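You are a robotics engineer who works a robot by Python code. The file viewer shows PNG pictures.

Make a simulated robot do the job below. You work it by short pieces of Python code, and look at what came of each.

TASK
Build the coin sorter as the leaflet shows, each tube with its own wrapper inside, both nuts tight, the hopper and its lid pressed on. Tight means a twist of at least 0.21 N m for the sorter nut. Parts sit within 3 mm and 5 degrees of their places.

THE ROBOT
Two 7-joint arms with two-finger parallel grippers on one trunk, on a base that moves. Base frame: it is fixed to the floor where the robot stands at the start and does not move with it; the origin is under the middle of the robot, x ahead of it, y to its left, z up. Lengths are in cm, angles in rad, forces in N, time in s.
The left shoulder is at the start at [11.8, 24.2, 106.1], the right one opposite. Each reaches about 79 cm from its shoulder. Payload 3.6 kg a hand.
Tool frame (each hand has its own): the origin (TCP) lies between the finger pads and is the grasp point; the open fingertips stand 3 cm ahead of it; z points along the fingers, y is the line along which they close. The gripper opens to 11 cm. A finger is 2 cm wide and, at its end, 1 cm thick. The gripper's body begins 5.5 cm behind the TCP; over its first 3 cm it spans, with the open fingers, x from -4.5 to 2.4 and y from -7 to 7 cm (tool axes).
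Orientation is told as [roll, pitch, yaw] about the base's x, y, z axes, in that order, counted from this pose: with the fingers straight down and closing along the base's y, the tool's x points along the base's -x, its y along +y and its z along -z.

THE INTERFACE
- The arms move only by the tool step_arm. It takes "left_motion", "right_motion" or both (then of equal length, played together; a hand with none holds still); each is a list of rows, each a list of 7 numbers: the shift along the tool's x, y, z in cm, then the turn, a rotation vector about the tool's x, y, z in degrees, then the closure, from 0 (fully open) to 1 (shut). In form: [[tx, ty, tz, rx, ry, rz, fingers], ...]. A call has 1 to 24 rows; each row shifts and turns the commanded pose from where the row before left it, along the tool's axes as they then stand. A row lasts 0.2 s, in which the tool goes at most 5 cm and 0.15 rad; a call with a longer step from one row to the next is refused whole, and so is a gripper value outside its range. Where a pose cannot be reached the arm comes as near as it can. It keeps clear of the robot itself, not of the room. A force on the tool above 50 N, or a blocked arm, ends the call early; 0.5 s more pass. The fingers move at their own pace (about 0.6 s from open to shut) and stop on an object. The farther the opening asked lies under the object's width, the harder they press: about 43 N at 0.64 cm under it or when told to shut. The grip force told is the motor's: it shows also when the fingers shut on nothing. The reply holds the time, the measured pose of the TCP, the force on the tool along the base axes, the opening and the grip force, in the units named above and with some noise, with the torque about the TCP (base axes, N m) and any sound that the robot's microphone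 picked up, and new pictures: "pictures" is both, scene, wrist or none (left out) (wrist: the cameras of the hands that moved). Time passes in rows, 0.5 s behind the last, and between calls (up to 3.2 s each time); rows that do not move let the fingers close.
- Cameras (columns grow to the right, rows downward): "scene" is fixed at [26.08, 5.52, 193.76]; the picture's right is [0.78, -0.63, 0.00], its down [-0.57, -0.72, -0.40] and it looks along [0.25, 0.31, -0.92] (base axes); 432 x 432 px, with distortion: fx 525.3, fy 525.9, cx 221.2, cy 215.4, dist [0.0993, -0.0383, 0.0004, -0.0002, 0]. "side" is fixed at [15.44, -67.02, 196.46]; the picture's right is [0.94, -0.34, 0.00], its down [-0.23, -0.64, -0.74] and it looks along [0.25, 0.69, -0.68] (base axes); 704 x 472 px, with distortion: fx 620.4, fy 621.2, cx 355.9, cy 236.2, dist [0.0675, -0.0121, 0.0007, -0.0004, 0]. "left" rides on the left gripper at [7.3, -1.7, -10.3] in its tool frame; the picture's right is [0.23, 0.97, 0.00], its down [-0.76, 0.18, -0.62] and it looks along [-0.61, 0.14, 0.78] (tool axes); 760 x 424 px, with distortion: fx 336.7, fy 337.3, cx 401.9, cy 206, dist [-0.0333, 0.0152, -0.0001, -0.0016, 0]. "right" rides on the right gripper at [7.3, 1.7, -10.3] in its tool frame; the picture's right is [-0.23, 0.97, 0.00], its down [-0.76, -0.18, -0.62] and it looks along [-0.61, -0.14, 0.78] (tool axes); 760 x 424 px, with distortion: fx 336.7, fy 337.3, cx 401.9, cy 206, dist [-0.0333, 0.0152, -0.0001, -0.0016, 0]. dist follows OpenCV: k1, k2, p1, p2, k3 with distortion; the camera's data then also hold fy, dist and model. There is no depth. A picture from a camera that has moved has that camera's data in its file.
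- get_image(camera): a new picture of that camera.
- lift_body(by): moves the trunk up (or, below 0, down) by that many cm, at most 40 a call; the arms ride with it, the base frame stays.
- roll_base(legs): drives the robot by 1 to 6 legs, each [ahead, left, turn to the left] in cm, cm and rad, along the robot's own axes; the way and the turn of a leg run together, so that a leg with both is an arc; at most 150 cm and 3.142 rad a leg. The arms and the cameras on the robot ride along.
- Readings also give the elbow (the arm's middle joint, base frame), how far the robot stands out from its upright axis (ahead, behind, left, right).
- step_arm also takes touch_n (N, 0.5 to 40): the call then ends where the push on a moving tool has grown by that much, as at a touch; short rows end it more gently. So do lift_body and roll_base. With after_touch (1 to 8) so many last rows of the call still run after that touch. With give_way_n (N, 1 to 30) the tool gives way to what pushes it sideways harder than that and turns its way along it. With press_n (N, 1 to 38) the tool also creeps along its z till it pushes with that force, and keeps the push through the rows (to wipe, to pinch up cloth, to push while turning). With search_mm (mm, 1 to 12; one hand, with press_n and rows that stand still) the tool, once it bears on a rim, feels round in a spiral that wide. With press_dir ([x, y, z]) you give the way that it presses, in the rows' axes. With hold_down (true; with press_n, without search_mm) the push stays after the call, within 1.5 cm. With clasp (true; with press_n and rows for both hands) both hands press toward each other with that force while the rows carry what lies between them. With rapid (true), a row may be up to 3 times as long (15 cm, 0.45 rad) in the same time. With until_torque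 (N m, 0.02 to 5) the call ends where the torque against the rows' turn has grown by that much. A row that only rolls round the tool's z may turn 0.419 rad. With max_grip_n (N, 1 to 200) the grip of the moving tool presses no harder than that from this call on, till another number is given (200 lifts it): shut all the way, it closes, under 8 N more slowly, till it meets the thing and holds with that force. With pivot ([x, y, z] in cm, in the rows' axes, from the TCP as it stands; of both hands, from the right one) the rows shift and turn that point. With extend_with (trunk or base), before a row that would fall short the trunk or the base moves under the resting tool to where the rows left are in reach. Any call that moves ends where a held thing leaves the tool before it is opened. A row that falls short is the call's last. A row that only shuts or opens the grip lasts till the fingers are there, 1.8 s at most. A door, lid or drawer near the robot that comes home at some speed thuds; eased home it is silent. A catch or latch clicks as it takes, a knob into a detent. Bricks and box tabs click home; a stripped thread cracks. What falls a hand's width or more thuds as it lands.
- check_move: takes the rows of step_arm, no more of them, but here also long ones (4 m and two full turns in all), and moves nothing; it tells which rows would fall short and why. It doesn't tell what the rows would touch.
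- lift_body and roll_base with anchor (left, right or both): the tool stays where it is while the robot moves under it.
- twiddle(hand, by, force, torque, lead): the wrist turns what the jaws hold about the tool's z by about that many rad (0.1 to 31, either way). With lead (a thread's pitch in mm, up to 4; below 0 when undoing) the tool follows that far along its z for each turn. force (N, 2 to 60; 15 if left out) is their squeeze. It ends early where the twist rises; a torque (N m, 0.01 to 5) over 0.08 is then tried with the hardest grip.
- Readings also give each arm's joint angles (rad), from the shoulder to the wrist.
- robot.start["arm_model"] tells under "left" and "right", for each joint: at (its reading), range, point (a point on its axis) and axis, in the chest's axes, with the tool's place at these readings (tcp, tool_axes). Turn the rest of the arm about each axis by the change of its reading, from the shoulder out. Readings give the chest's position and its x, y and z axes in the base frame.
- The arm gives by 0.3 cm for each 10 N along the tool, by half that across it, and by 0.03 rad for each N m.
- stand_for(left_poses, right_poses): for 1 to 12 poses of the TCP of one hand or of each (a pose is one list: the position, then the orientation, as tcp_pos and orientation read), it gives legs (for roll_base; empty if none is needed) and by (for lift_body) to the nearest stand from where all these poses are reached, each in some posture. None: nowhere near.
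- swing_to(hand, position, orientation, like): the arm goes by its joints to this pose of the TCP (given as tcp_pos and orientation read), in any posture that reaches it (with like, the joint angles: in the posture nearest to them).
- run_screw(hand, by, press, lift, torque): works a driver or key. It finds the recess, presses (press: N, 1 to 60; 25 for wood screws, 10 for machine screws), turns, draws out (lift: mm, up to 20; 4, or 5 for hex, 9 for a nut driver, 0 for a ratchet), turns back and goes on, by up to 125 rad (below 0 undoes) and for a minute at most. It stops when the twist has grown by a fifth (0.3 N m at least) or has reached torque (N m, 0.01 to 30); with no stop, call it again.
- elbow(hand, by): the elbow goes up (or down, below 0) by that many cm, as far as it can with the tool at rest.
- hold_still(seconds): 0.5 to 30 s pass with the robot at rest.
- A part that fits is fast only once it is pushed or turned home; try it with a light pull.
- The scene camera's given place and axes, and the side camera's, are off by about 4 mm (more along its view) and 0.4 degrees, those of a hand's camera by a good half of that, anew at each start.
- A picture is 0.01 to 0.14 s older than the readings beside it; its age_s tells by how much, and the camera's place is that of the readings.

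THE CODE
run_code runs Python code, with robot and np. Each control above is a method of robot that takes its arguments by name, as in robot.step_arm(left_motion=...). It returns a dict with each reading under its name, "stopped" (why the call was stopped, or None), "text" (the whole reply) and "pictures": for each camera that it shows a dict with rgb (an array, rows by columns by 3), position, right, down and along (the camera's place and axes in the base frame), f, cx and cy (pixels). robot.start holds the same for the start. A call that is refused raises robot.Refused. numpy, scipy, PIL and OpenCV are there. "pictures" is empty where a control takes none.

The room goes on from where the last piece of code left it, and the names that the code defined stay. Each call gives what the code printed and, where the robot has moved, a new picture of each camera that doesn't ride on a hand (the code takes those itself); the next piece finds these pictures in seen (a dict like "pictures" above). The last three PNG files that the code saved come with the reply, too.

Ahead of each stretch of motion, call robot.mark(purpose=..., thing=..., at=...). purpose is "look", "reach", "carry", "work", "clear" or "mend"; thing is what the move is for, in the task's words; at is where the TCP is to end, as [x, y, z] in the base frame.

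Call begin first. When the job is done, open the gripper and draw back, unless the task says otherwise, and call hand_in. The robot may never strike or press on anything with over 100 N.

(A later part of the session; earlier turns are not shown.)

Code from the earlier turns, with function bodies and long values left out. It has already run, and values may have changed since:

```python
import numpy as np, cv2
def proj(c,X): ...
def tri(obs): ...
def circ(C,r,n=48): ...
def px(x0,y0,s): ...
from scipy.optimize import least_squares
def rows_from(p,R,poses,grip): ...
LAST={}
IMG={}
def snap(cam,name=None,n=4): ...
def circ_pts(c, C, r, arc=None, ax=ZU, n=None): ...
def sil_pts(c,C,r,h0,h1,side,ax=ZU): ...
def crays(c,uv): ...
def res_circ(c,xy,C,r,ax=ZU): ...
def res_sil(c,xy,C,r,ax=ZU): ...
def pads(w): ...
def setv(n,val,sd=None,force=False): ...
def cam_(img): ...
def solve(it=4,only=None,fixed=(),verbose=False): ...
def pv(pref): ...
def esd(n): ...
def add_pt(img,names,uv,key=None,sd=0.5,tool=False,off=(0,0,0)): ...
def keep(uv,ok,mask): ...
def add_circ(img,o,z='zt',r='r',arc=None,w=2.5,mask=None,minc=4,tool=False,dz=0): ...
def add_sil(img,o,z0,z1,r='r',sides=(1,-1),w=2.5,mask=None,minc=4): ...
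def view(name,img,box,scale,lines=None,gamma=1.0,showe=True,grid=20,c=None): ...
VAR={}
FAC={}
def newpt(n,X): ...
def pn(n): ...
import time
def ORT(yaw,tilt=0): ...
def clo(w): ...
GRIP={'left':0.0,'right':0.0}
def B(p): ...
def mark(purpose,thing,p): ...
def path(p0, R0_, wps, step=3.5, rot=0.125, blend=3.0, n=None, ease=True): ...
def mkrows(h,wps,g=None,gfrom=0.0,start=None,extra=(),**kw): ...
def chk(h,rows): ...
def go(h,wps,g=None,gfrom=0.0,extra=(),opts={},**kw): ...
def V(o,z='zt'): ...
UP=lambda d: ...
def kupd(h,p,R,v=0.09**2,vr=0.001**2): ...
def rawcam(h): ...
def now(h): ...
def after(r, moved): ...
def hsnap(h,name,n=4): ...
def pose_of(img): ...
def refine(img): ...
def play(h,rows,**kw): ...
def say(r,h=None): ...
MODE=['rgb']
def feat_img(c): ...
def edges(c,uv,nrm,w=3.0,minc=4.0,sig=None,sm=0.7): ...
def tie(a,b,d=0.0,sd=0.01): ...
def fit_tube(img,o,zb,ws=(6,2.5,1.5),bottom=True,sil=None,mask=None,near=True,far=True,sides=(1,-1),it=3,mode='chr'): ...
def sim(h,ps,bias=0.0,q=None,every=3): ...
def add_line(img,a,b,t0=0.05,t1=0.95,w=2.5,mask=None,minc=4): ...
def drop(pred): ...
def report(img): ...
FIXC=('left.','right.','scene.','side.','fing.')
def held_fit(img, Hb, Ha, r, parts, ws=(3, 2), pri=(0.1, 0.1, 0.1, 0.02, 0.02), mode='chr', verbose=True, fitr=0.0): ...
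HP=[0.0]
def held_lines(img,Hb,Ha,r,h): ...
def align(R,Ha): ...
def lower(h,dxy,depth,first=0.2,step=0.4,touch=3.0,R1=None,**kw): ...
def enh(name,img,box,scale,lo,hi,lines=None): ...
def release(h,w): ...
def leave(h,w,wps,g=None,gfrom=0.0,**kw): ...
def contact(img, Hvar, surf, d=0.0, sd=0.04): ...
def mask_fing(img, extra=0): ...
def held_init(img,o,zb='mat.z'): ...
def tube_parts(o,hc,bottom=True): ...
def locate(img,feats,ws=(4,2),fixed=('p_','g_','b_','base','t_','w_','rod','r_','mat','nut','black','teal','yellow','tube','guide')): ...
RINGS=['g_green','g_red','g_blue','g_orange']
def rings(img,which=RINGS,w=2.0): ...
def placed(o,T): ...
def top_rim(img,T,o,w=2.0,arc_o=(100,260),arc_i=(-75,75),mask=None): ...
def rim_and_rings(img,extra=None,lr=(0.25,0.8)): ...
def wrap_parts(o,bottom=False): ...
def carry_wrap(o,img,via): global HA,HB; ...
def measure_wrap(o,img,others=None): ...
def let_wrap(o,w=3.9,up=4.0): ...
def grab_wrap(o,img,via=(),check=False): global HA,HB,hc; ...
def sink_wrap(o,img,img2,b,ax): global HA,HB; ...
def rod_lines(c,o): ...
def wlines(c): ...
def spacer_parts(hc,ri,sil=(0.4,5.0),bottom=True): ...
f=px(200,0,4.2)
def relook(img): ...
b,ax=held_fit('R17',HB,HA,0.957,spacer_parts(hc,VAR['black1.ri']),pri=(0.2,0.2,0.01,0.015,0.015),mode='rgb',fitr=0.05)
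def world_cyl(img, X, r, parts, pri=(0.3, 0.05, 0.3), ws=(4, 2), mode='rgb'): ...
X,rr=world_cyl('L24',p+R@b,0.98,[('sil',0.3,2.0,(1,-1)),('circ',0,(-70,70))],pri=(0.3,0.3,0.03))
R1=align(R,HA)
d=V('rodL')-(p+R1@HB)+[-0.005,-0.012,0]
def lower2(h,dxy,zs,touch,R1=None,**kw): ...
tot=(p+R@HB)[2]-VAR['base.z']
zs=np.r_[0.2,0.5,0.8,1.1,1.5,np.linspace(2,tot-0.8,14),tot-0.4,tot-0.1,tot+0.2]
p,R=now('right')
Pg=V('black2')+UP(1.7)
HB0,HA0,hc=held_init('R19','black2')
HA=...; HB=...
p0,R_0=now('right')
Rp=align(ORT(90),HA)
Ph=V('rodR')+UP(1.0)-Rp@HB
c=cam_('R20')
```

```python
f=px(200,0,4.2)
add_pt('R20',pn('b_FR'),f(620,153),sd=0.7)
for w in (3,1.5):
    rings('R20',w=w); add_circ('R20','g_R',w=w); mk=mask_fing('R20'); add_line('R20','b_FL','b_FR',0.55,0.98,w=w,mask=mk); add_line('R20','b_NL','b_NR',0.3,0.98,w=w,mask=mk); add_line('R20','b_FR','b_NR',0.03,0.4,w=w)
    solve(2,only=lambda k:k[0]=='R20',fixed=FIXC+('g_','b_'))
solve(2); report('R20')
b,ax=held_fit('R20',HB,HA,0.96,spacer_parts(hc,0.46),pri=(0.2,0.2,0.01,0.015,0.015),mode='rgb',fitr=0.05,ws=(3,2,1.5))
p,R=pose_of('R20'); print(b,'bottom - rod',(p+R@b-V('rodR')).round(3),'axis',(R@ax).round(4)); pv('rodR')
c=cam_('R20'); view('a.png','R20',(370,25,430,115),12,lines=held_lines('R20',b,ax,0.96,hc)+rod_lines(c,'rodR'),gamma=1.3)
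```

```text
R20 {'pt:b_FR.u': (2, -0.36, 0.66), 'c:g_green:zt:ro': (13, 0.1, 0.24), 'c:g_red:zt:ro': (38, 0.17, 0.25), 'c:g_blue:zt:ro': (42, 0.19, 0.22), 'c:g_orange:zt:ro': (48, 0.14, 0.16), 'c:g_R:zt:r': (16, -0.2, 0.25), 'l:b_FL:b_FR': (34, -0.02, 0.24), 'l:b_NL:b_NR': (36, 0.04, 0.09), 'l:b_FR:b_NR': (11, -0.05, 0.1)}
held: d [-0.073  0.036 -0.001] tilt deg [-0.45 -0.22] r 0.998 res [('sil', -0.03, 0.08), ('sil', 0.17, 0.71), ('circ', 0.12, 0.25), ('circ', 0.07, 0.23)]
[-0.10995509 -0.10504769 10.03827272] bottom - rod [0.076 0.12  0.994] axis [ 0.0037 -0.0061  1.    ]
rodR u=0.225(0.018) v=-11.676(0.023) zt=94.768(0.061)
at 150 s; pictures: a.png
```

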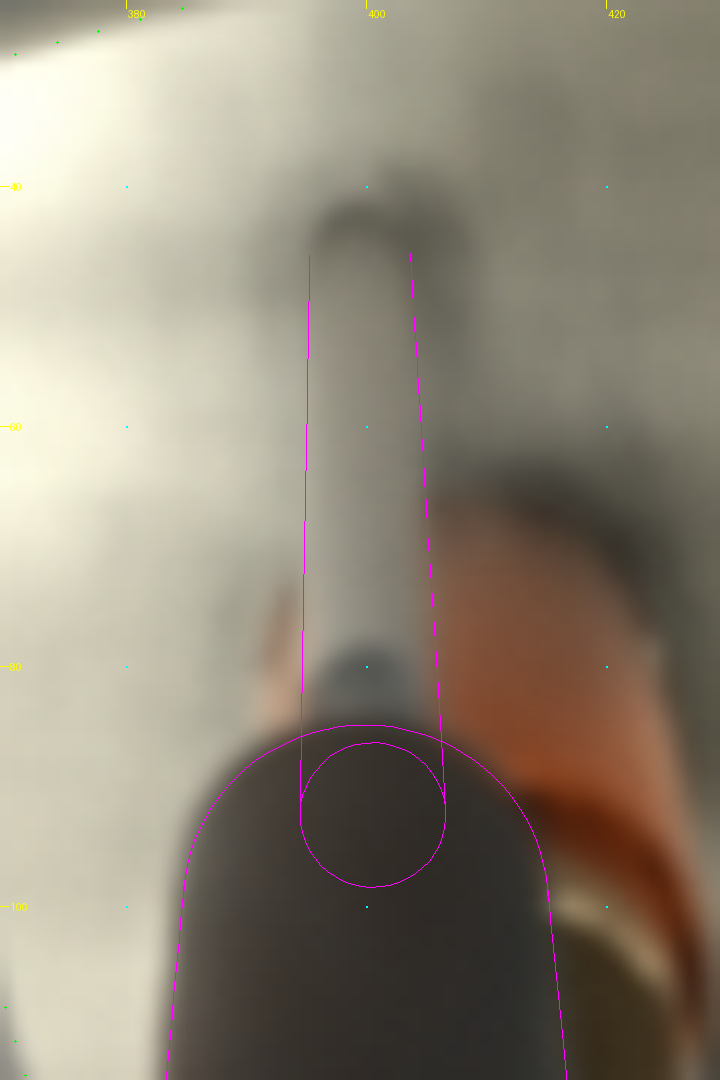

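```python
refine('R20'); HB=(HB+b)/2; HA=(HA+ax)/2; HA/=np.linalg.norm(HA); p,R=now('right'); R1=align(R,HA); d=V('rodR')-(p+R1@HB); print(d)
tot=(p+R@HB)[2]-VAR['base.z']
zs=np.r_[0.2,0.5,0.8,1.1,1.5,np.linspace(2,tot-0.8,12),tot-0.4,tot-0.1,tot+0.2]
r=lower2('right',d[:2],zs,4.5,R1)
p,R=now('right'); print('bottom',p+R@HB)
hsnap('right','R21')
c=cam_('R21'); view('a.png','R21',(100,0,560,260),3.3,lines=held_lines('R21',HB,HA,0.96,hc)+rod_lines(c,'rodR'),gamma=0.8)
```

```text
refine [-0.014  0.021  0.025]
[-0.11173898 -0.06259776 -0.99363986]
   + stopped in row 20 (right hand) the force on the tool changed by as much as was asked; the commanded pose now lies on the row's line, as far along as the tool got
   STOPPED stopped in row 20 (right hand): the force on the tool changed by as much as was asked; the commanded pose now lies on the row's line, as far along as the tool got
right t 156.5 T [  0.28 -11.78  92.25] rpy [ 0.83 -0.14 89.84] F [-1.2, 0.1, 0.0] M [-0.02, -0.03, 0.03] w 1.94 g 12.1 elb [  2. -40. 110.] q [1.99, 0.63, -1.5, 2.33, -2.01, 1.95, 2.64] inn [ 0.16  0.06 -0.03]
went [ -0.06  -0.11 -13.55]
bottom [  0.25887916 -11.68147106  82.21023734]
at 156 s; pictures: scene, side, a.png
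```

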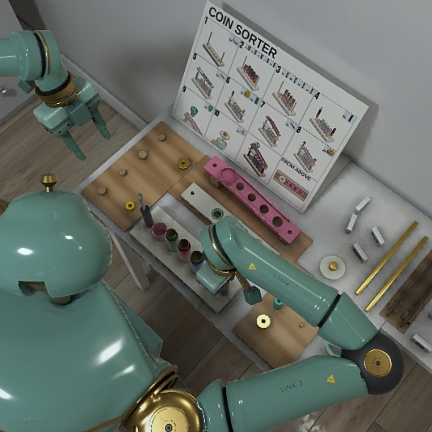

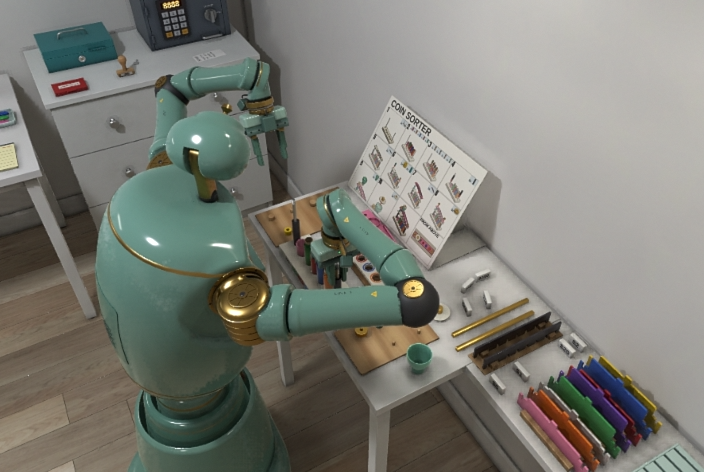

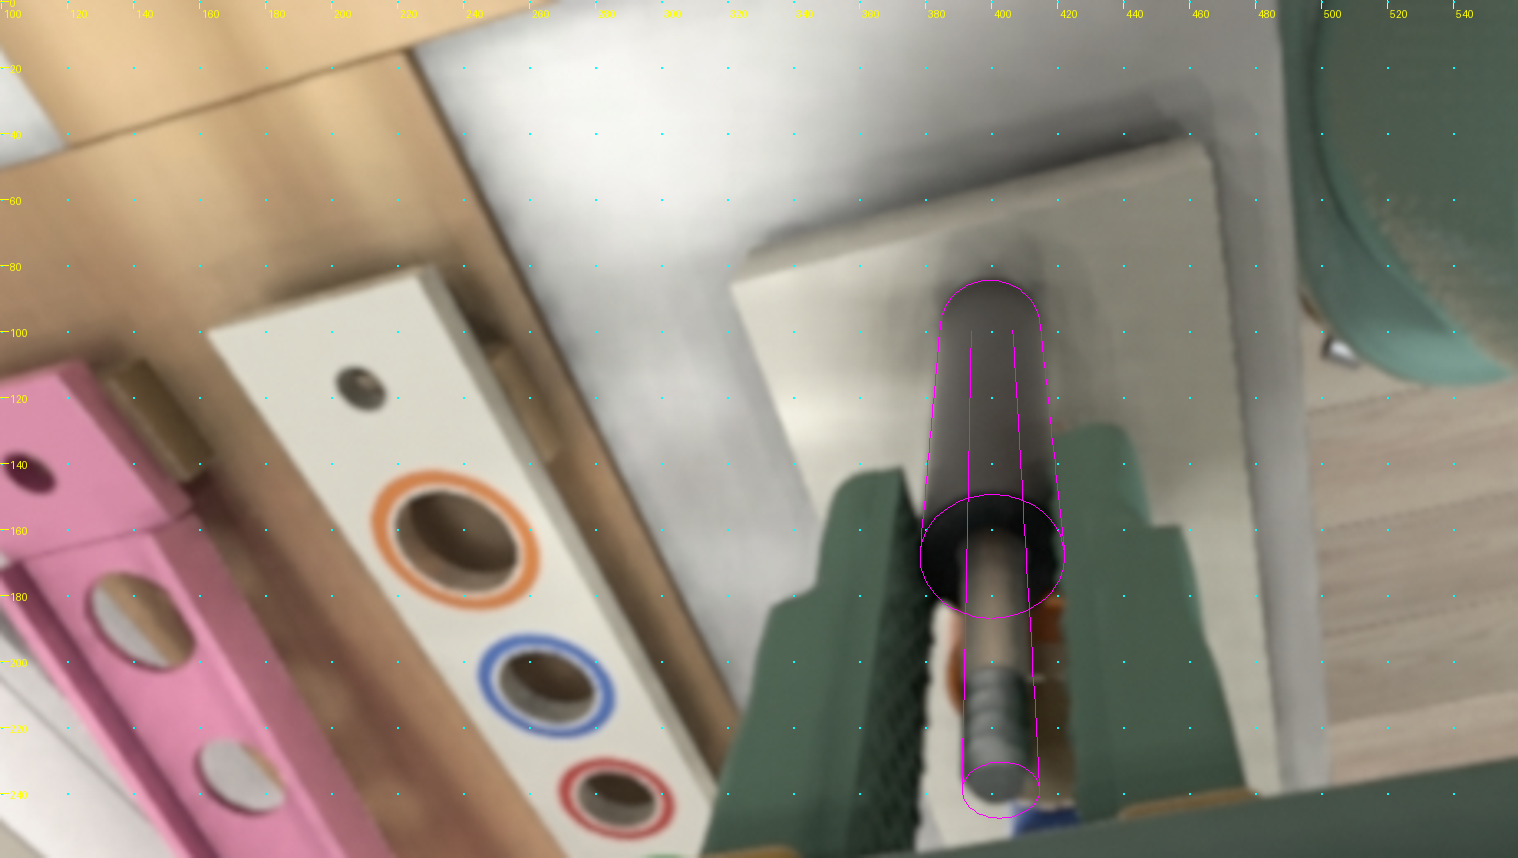

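```python
for w in (3,1.5):
    rings('R21',w=w); add_circ('R21','g_R',w=w); mk=mask_fing('R21'); add_line('R21','b_FL','b_FR',0.75,0.98,w=w,mask=mk); add_line('R21','b_NL','b_NR',0.6,0.98,w=w,mask=mk); add_line('R21','b_FR','b_NR',0.03,0.3,w=w)
    solve(2,only=lambda k:k[0]=='R21',fixed=FIXC+('g_','b_'))
report('R21')
view('a.png','R20',(120,20,380,260),5.5,showe=False)
view('b.png','L15',(460,0,760,270),5,showe=False)
view('c.png','L21',(460,0,760,270),5,showe=False)
```

```text
R21 {'c:g_red:zt:ro': (49, 0.09, 0.2), 'c:g_blue:zt:ro': (59, 0.02, 0.18), 'c:g_orange:zt:ro': (69, -0.08, 0.2), 'c:g_R:zt:r': (18, 0.13, 0.24), 'l:b_FL:b_FR': (20, -0.06, 0.12), 'l:b_NL:b_NR': (45, -0.01, 0.14), 'l:b_FR:b_NR': (13, 0.2, 0.25)}
at 156 s; pictures: a.png, b.png, c.png
```

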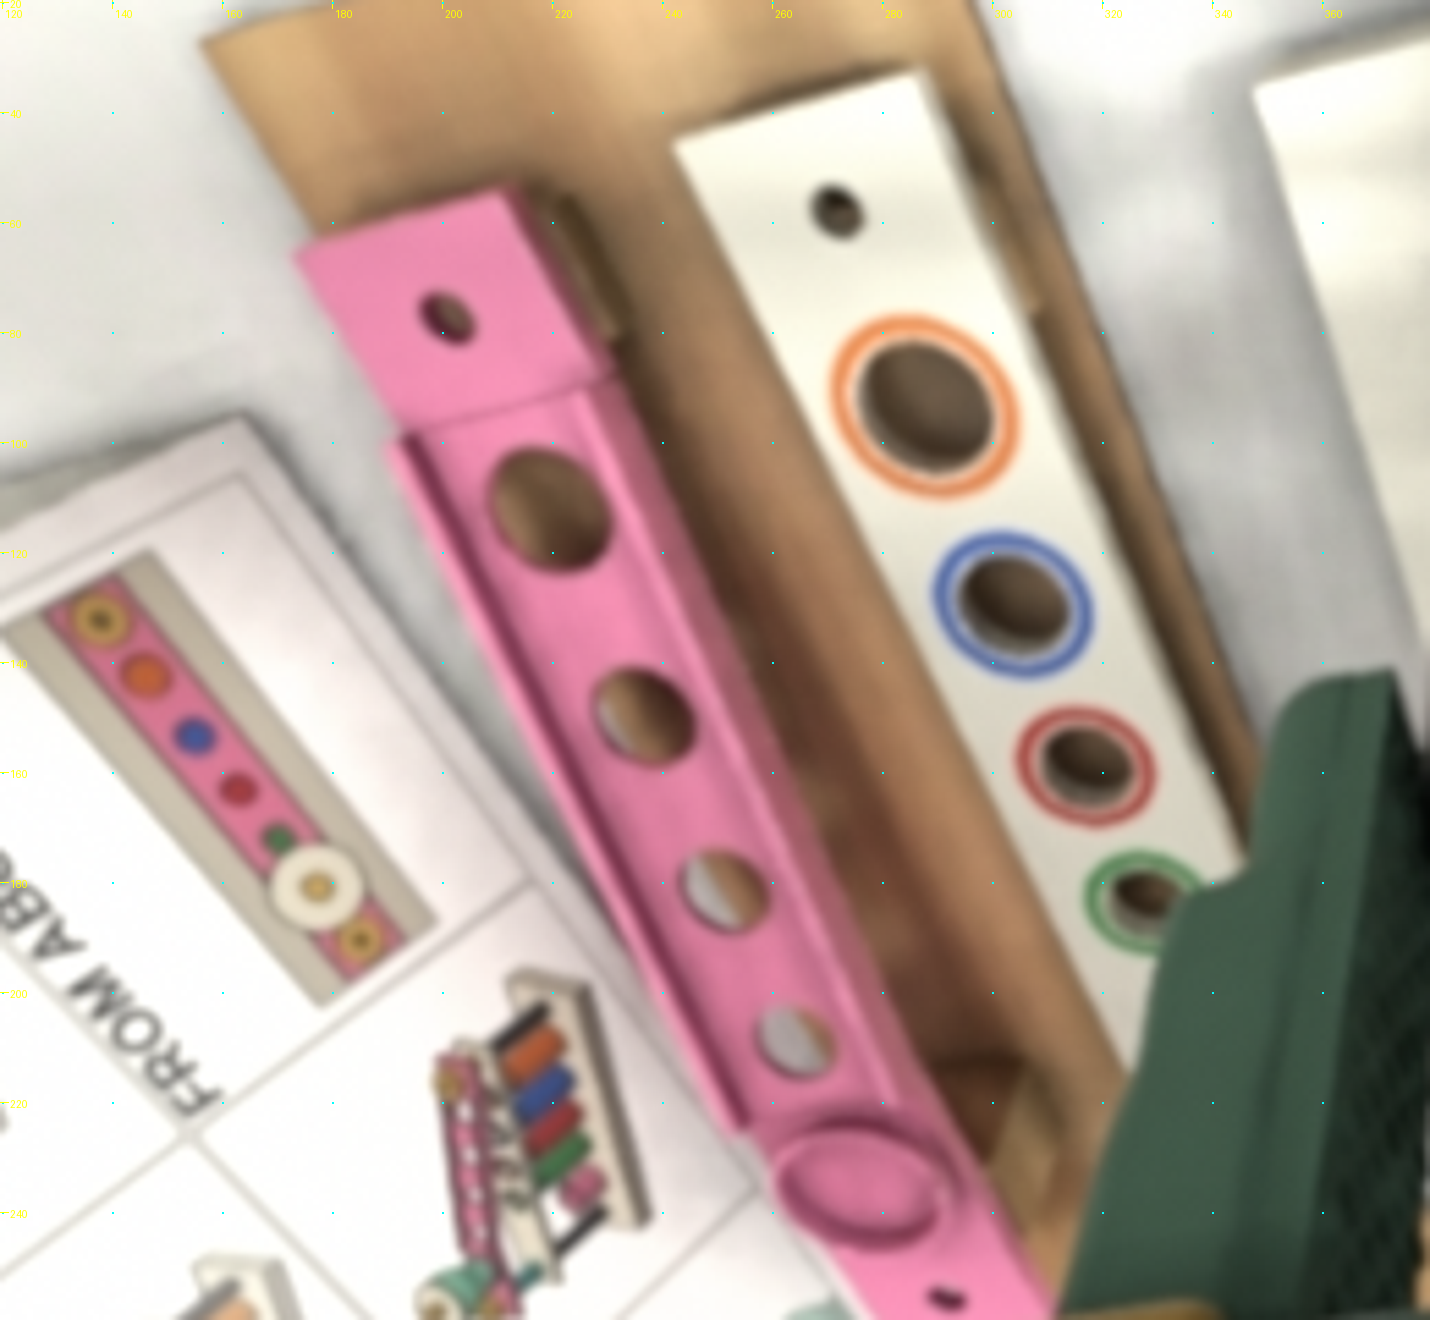

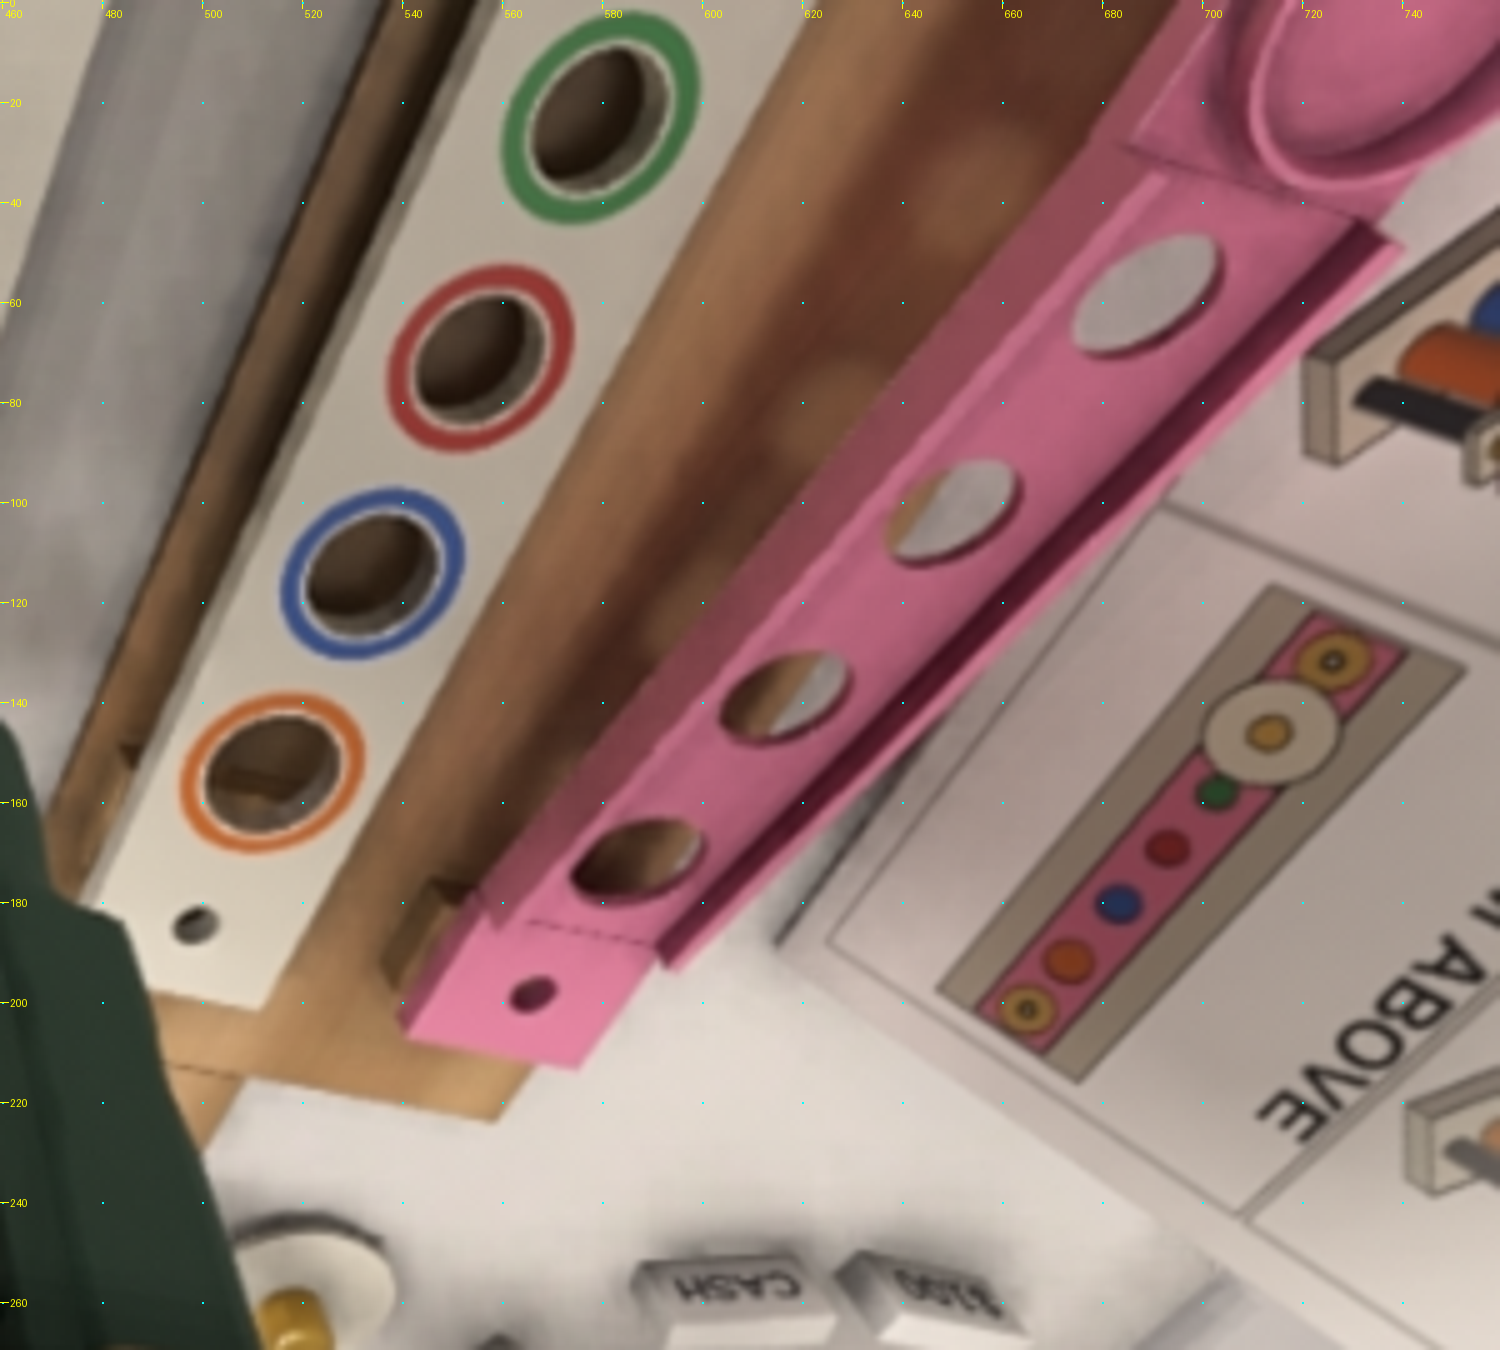

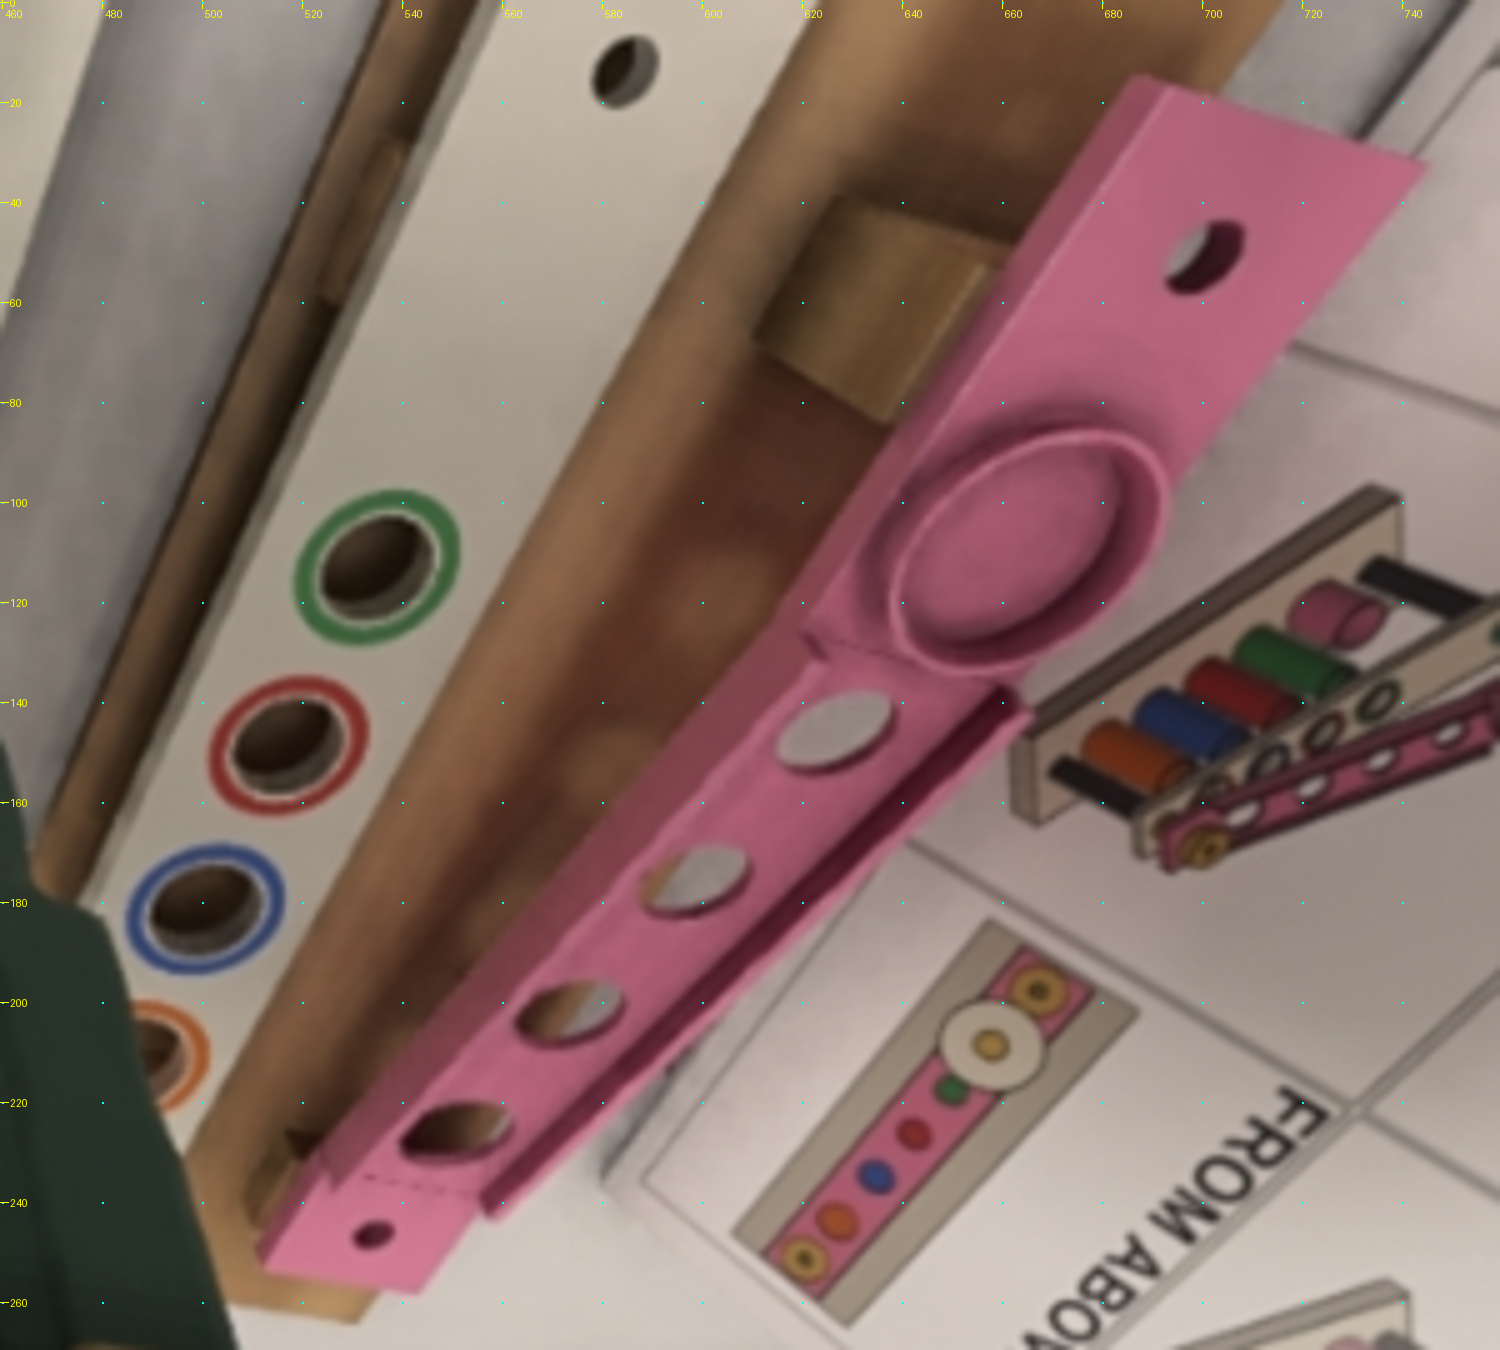

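```python
fa=px(120,20,5.5); fb=px(460,0,5)
NEW={'rh_orange':[('R20',fa(550,510)),('L15',fb(638,862)),('L21',fb(457,1134))],
'rh_blue':[('R20',fa(645,716)),('L15',fb(786,698)),('L21',fb(570,1015))],
'rh_red':[('R20',fa(725,891)),('L15',fb(955,514)),('L21',fb(696,882))],
'rh_green':[('R20',fa(797,1041)),('L15',fb(1148,297)),('L21',fb(836,733))],
'r_R':[('R20',fa(448,318)),('L15',fb(533,994)),('L21',fb(374,1235))],
'r_L':[('R20',fa(946,1298)),('L21',fb(1205,257))],
'r_ring':[('R20',fa(857,1186)),('L21',fb(1029,550))],
'rc_FR':[('R20',fa(294,256)),('L15',fb(578,1070)),('L21',fb(418,1295))],
'rc_NR':[('R20',fa(503,190)),('L15',fb(406,1038)),('L21',fb(265,1270))],
'rc_NL':[('L21',fb(1161,84)),('L23',px(200,0,3.6)(1252,526))],
'rc_FL':[('L21',fb(1428,162)),('L23',px(200,0,3.6)(1378,556))],
'rr_FR':[('R20',fa(383,448)),('L15',fb(678,972)),('L21',fb(498,1221))],
'rr_FL':[('R20',fa(735,1137)),('L15',fb(1408,246)),('L21',fb(1036,714))],
'gc_FR':[('R20',fa(673,143)),('L12',px(300,0,4.5)(1053,767))],
'gc_NR':[('R20',fa(915,68)),('L12',px(300,0,4.5)(862,722))],
'gc_FL':[('L6',px(100,0,2.6)(817,458)),('L23',px(200,0,3.6)(1143,434)),('R17',px(200,0,4.2)(299,303))],
'gc_NL':[('L6',px(100,0,2.6)(674,429)),('L23',px(200,0,3.6)(1008,401)),('R17',px(200,0,4.2)(460,261))]}
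for n,ob in NEW.items():
    X,e=tri([(cam_(im),uv) for im,uv in ob]); newpt(n,X)
    for im,uv in ob: add_pt(im,pn(n),uv,sd=0.7)
for n in ['gc_FR','gc_NR','gc_FL','gc_NL']: tie(n+'.zt','guide.z')
for n in ['rc_FR','rc_NR','r_R']: tie(n+'.zt','ramp.zR')
for n in ['rc_FL','rc_NL','r_L']: tie(n+'.zt','ramp.zL')
solve(3)
for im in ['R10','R13','R20','R21','L8','L12','L15','L21']:
    mk=mask_fing(im); add_line(im,'gc_FL','gc_FR',w=2,mask=mk)
for n in ['r_L','r_R']: setv(n+'.r',0.45)
for im in ['L12','L13','L15','R20','R21']: add_circ(im,'r_R',w=1.5,mask=mask_fing(im))
for im in ['L2','L21','L23','L1']: add_circ(im,'r_L',w=1.5,mask=mask_fing(im))
t0=time.time(); solve(3); print(time.time()-t0,len(FAC))
for n in list(NEW)+['g_L','g_R','ramp','guide']: pv(n)
```

```text
2.8536643981933594 604
rh_orange u=20.119(0.079) v=-9.898(0.052) zt=82.771(0.115)
rh_blue u=20.111(0.081) v=-5.800(0.048) zt=83.598(0.115)
rh_red u=20.130(0.085) v=-1.993(0.042) zt=84.361(0.115)
rh_green u=20.105(0.089) v=1.597(0.037) zt=85.056(0.117)
r_R u=20.077(0.025) v=-13.513(0.021) zt=82.468(0.054) r=0.458(0.004)
r_L u=20.100(0.026) v=9.461(0.023) zt=85.442(0.054) r=0.468(0.005)
r_ring u=20.297(0.075) v=5.318(0.045) zt=85.825(0.107)
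rc_FR u=22.105(0.055) v=-15.134(0.048) zt=82.468(0.055)
rc_NR u=17.965(0.055) v=-15.194(0.050) zt=82.468(0.055)
rc_NL u=17.855(0.053) v=11.138(0.040) zt=85.441(0.055)
rc_FL u=22.099(0.058) v=11.178(0.041) zt=85.441(0.055)
rr_FR u=22.124(0.081) v=-11.855(0.052) zt=83.182(0.113)
rr_FL u=22.076(0.105) v=3.056(0.035) zt=86.184(0.120)
gc_FR u=14.605(0.023) v=-15.233(0.048) zt=82.491(0.051)
gc_NR u=10.138(0.054) v=-15.259(0.052) zt=82.489(0.051)
gc_FL u=14.594(0.022) v=11.190(0.046) zt=82.491(0.051)
gc_NL u=10.140(0.042) v=11.199(0.046) zt=82.489(0.051)
g_L u=12.387(0.017) v=9.471(0.018) zt=82.486(0.050) r=0.447(0.003)
g_R u=12.391(0.019) v=-13.521(0.019) zt=82.486(0.051) r=0.444(0.004)
ramp zR=82.468(0.055) zL=85.441(0.054)
guide z=82.490(0.051)
at 156 s; pictures: none, as the robot has not moved
```

```python
refine('R21'); p,R=now('right')
mark('clear','black spacer',p+UP(6.5))
r=leave('right',3.5,[(p+UP(6.5),ORT(90))],step=3)
Gc=(V('g_L')+V('g_R'))/2; Pg=Gc+UP(1.8); print(Pg)
mark('reach','guide plate',Pg)
r=go('right',[(np.array([9,-5,98.]),ORT(90)),(Pg+UP(8),ORT(90)),(Pg,ORT(90))],g=clo(5.9),blend=4,step=3.2)
hsnap('right','R22')
c=cam_('R22'); gl=lambda c:[proj(c,np.linspace(V(a),V(b),20)[6:]) for a,b in [('gc_FR','gc_FL'),('gc_NR','gc_NL')]]+[proj(c,circ(V(n),VAR[n+'.ro'])) for n in RINGS[:3]]
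view('a.png','R22',(100,0,700,280),2.6,lines=gl(c))
```

```text
refine [-0.034  0.009  0.01 ]
4 rows -> [  0.25 -11.77  98.76]
right t 158.1 T [  0.27 -11.74  98.77] rpy [ 0.29 -0.11 89.89] F [0.3, 0.2, -0.5] M [0.01, -0.01, -0.01] w 3.53 g 0.1 elb [  1. -40. 114.] q [2.12, 0.62, -1.4, 2.26, -1.88, 2.06, 2.56] inn [0.05 0.06 0.03]
[12.38909554 -2.02537027 84.28617432]
10 rows -> [12.39 -2.03 84.29]
right t 160.5 T [12.44 -2.08 84.31] rpy [1.00e-02 3.20e-01 8.99e+01] F [0.2, 0.4, 0.1] M [0.02, 0.01, 0.0] w 5.94 g 0.0 elb [  6. -30. 106.] q [1.86, 0.26, -1.66, 1.71, -2.14, 1.8, 2.45] inn [ 0.06 -0.06  0.03]
at 160 s; pictures: scene, side, a.png
```

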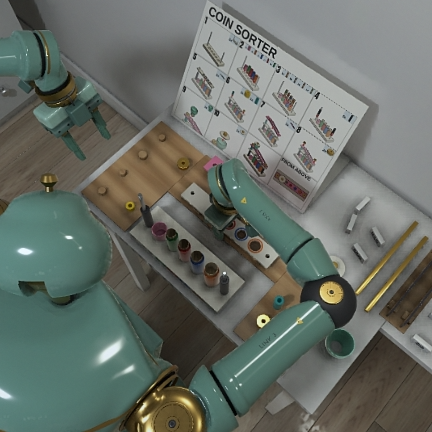

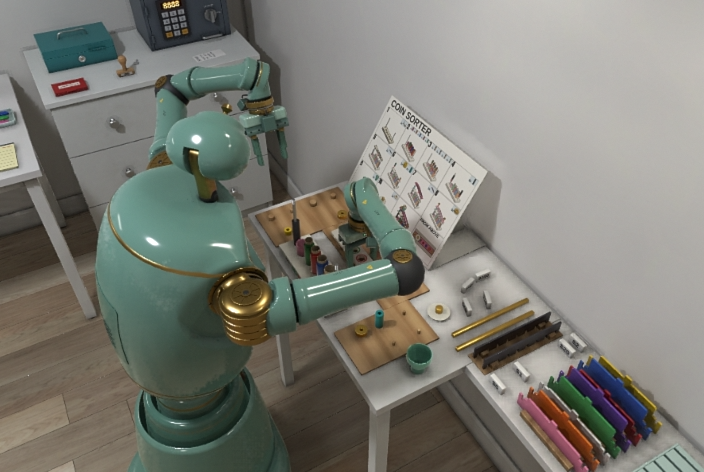

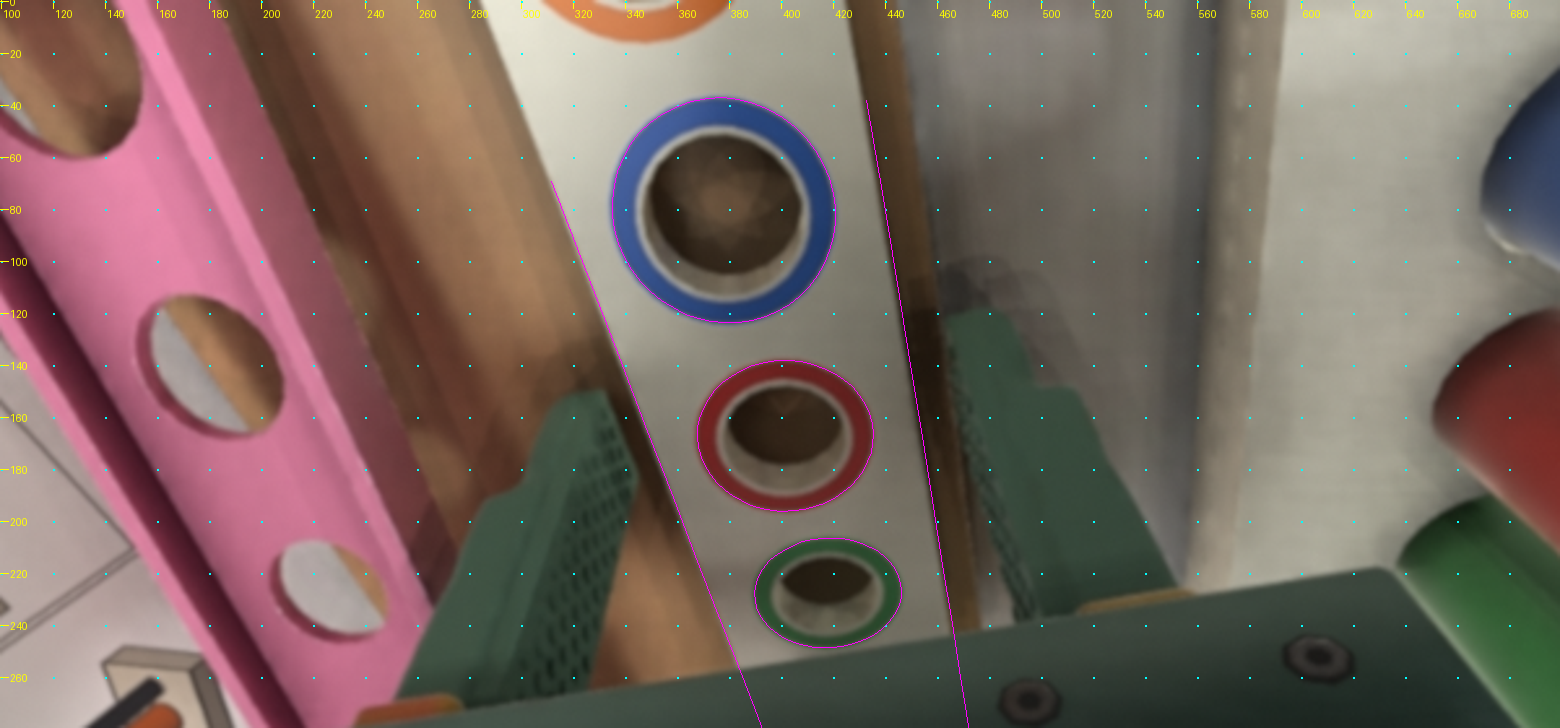

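```python
import os
from PIL import Image
Image.fromarray(np.uint8(np.clip(IMG['R22']['rgb'],0,255))).resize((1520,848),Image.LANCZOS).save('a.png')
s=snap('scene','Sx1'); Image.fromarray(np.uint8(np.clip(IMG['Sx1']['rgb'],0,255))).resize((1080,1080),Image.LANCZOS).save('b.png')
print([k for k in VAR if k.startswith('g')])
print(now('right'),GRIP)
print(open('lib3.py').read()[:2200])
```

```text
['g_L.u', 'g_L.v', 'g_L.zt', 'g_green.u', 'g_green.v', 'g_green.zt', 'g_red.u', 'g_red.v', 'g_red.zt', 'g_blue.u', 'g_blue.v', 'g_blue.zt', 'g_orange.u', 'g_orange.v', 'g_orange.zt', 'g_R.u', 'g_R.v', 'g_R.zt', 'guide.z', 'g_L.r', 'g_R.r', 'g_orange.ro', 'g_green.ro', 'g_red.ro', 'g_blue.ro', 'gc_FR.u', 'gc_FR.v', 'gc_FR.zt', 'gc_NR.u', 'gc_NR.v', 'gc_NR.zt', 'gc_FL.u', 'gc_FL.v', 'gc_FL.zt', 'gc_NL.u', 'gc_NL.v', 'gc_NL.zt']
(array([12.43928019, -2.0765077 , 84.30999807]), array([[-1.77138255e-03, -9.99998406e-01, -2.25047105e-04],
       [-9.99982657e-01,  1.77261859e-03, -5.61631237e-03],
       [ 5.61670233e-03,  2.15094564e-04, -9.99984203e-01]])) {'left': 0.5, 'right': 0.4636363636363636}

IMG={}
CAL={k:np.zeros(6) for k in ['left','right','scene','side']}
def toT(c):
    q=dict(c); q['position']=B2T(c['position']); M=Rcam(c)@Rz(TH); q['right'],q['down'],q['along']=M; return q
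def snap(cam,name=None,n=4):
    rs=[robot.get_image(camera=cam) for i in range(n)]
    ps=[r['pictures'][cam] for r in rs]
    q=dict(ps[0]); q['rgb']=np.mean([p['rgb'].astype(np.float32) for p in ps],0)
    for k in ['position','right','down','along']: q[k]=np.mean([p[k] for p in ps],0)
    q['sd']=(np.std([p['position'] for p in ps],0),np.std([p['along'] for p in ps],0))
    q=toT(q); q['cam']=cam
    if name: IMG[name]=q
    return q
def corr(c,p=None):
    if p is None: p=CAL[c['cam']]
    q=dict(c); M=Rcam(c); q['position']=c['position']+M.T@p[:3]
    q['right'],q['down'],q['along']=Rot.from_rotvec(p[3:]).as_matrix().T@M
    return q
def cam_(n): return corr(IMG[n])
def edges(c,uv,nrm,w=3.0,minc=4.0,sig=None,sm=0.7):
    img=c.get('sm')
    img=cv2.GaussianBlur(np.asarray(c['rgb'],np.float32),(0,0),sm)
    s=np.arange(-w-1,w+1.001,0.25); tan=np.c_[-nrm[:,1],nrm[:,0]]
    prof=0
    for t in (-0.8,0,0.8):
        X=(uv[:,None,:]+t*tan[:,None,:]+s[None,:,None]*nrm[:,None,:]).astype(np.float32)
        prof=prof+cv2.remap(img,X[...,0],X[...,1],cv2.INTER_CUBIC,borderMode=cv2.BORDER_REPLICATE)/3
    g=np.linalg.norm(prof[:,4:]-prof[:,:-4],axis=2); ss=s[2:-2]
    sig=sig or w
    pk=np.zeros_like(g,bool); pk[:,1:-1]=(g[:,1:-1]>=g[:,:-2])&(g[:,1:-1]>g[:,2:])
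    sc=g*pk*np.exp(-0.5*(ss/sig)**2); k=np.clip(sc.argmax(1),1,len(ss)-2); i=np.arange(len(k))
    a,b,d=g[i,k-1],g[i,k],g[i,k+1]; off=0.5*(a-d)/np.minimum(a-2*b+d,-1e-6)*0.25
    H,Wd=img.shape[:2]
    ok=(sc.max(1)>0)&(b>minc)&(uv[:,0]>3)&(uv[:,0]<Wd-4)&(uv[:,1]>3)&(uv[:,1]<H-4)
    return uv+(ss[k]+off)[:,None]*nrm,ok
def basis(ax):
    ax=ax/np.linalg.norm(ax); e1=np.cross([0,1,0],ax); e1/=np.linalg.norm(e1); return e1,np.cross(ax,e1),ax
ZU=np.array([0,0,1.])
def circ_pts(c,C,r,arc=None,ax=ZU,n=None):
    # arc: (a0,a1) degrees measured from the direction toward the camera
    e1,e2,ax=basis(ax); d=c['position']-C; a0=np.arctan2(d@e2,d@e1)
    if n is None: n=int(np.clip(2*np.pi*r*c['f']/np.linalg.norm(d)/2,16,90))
at 160 s; pictures: a.png, b.png
```

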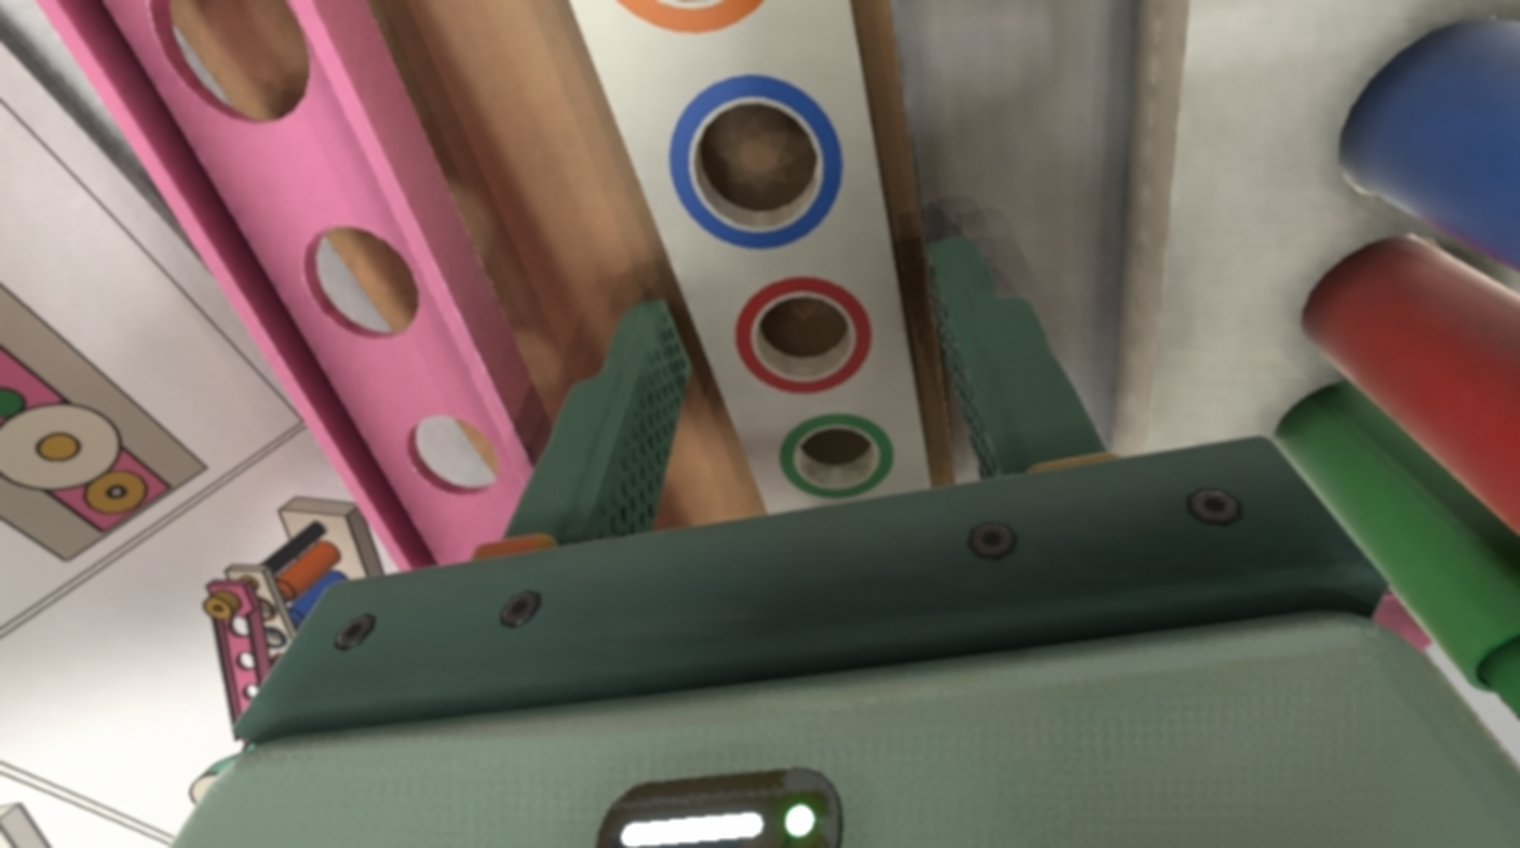

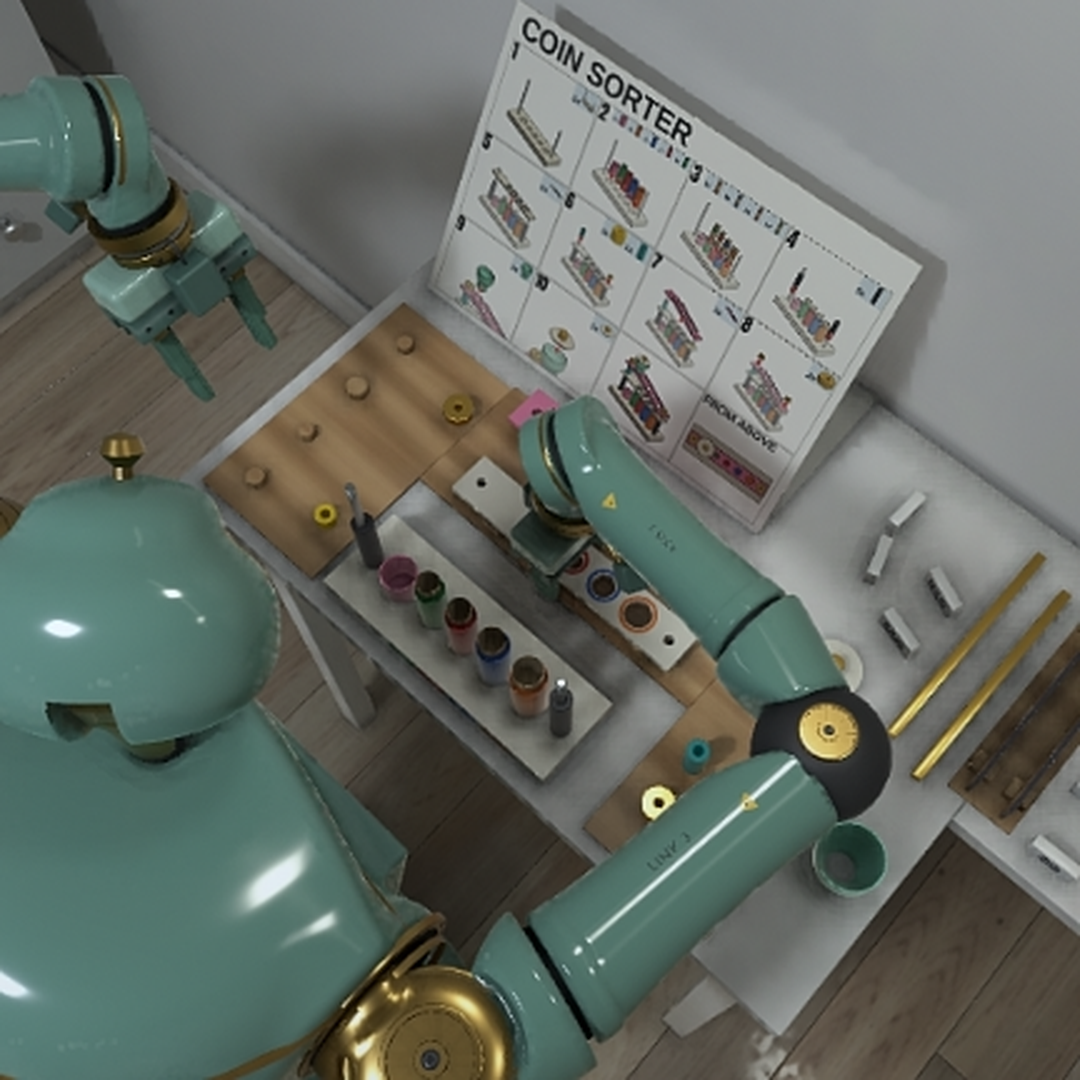

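```python
r=play('right',[[0,0,0,0,0,0,1.0]],max_grip_n=25)
hsnap('right','R23')
view('a.png','R23',(200,0,560,280),4,lines=gl(cam_('R23')),showe=False)
print({n:(V(n).round(3),round(VAR[n+'.ro'],3)) for n in RINGS}, [V(n).round(3) for n in ['gc_FR','gc_NR','gc_FL','gc_NL']])
```

```text
+ left_mean force [0.02, -0.08, 0.03]
   + right_mean force [0.18, -0.12, -0.11]
right t 161.6 T [12.47 -2.04 84.31] rpy [-1.400e-01  8.000e-02  8.989e+01] F [0.6, 0.1, 0.0] M [-0.06, 0.0, -0.04] w 4.31 g 24.6 elb [  6. -30. 106.] q [1.86, 0.26, -1.66, 1.71, -2.14, 1.79, 2.46] inn [0.06 0.09 0.  ]
{'g_green': (array([12.393,  1.568, 82.496]), np.float64(1.419)), 'g_red': (array([12.393, -2.032, 82.495]), np.float64(1.478)), 'g_blue': (array([12.395, -5.832, 82.487]), np.float64(1.588)), 'g_orange': (array([12.396, -9.93 , 82.489]), np.float64(1.742))} [array([ 14.605, -15.233,  82.491]), array([ 10.138, -15.259,  82.489]), array([14.594, 11.19 , 82.491]), array([10.14 , 11.199, 82.489])]
at 162 s; pictures: scene, side, a.png
```

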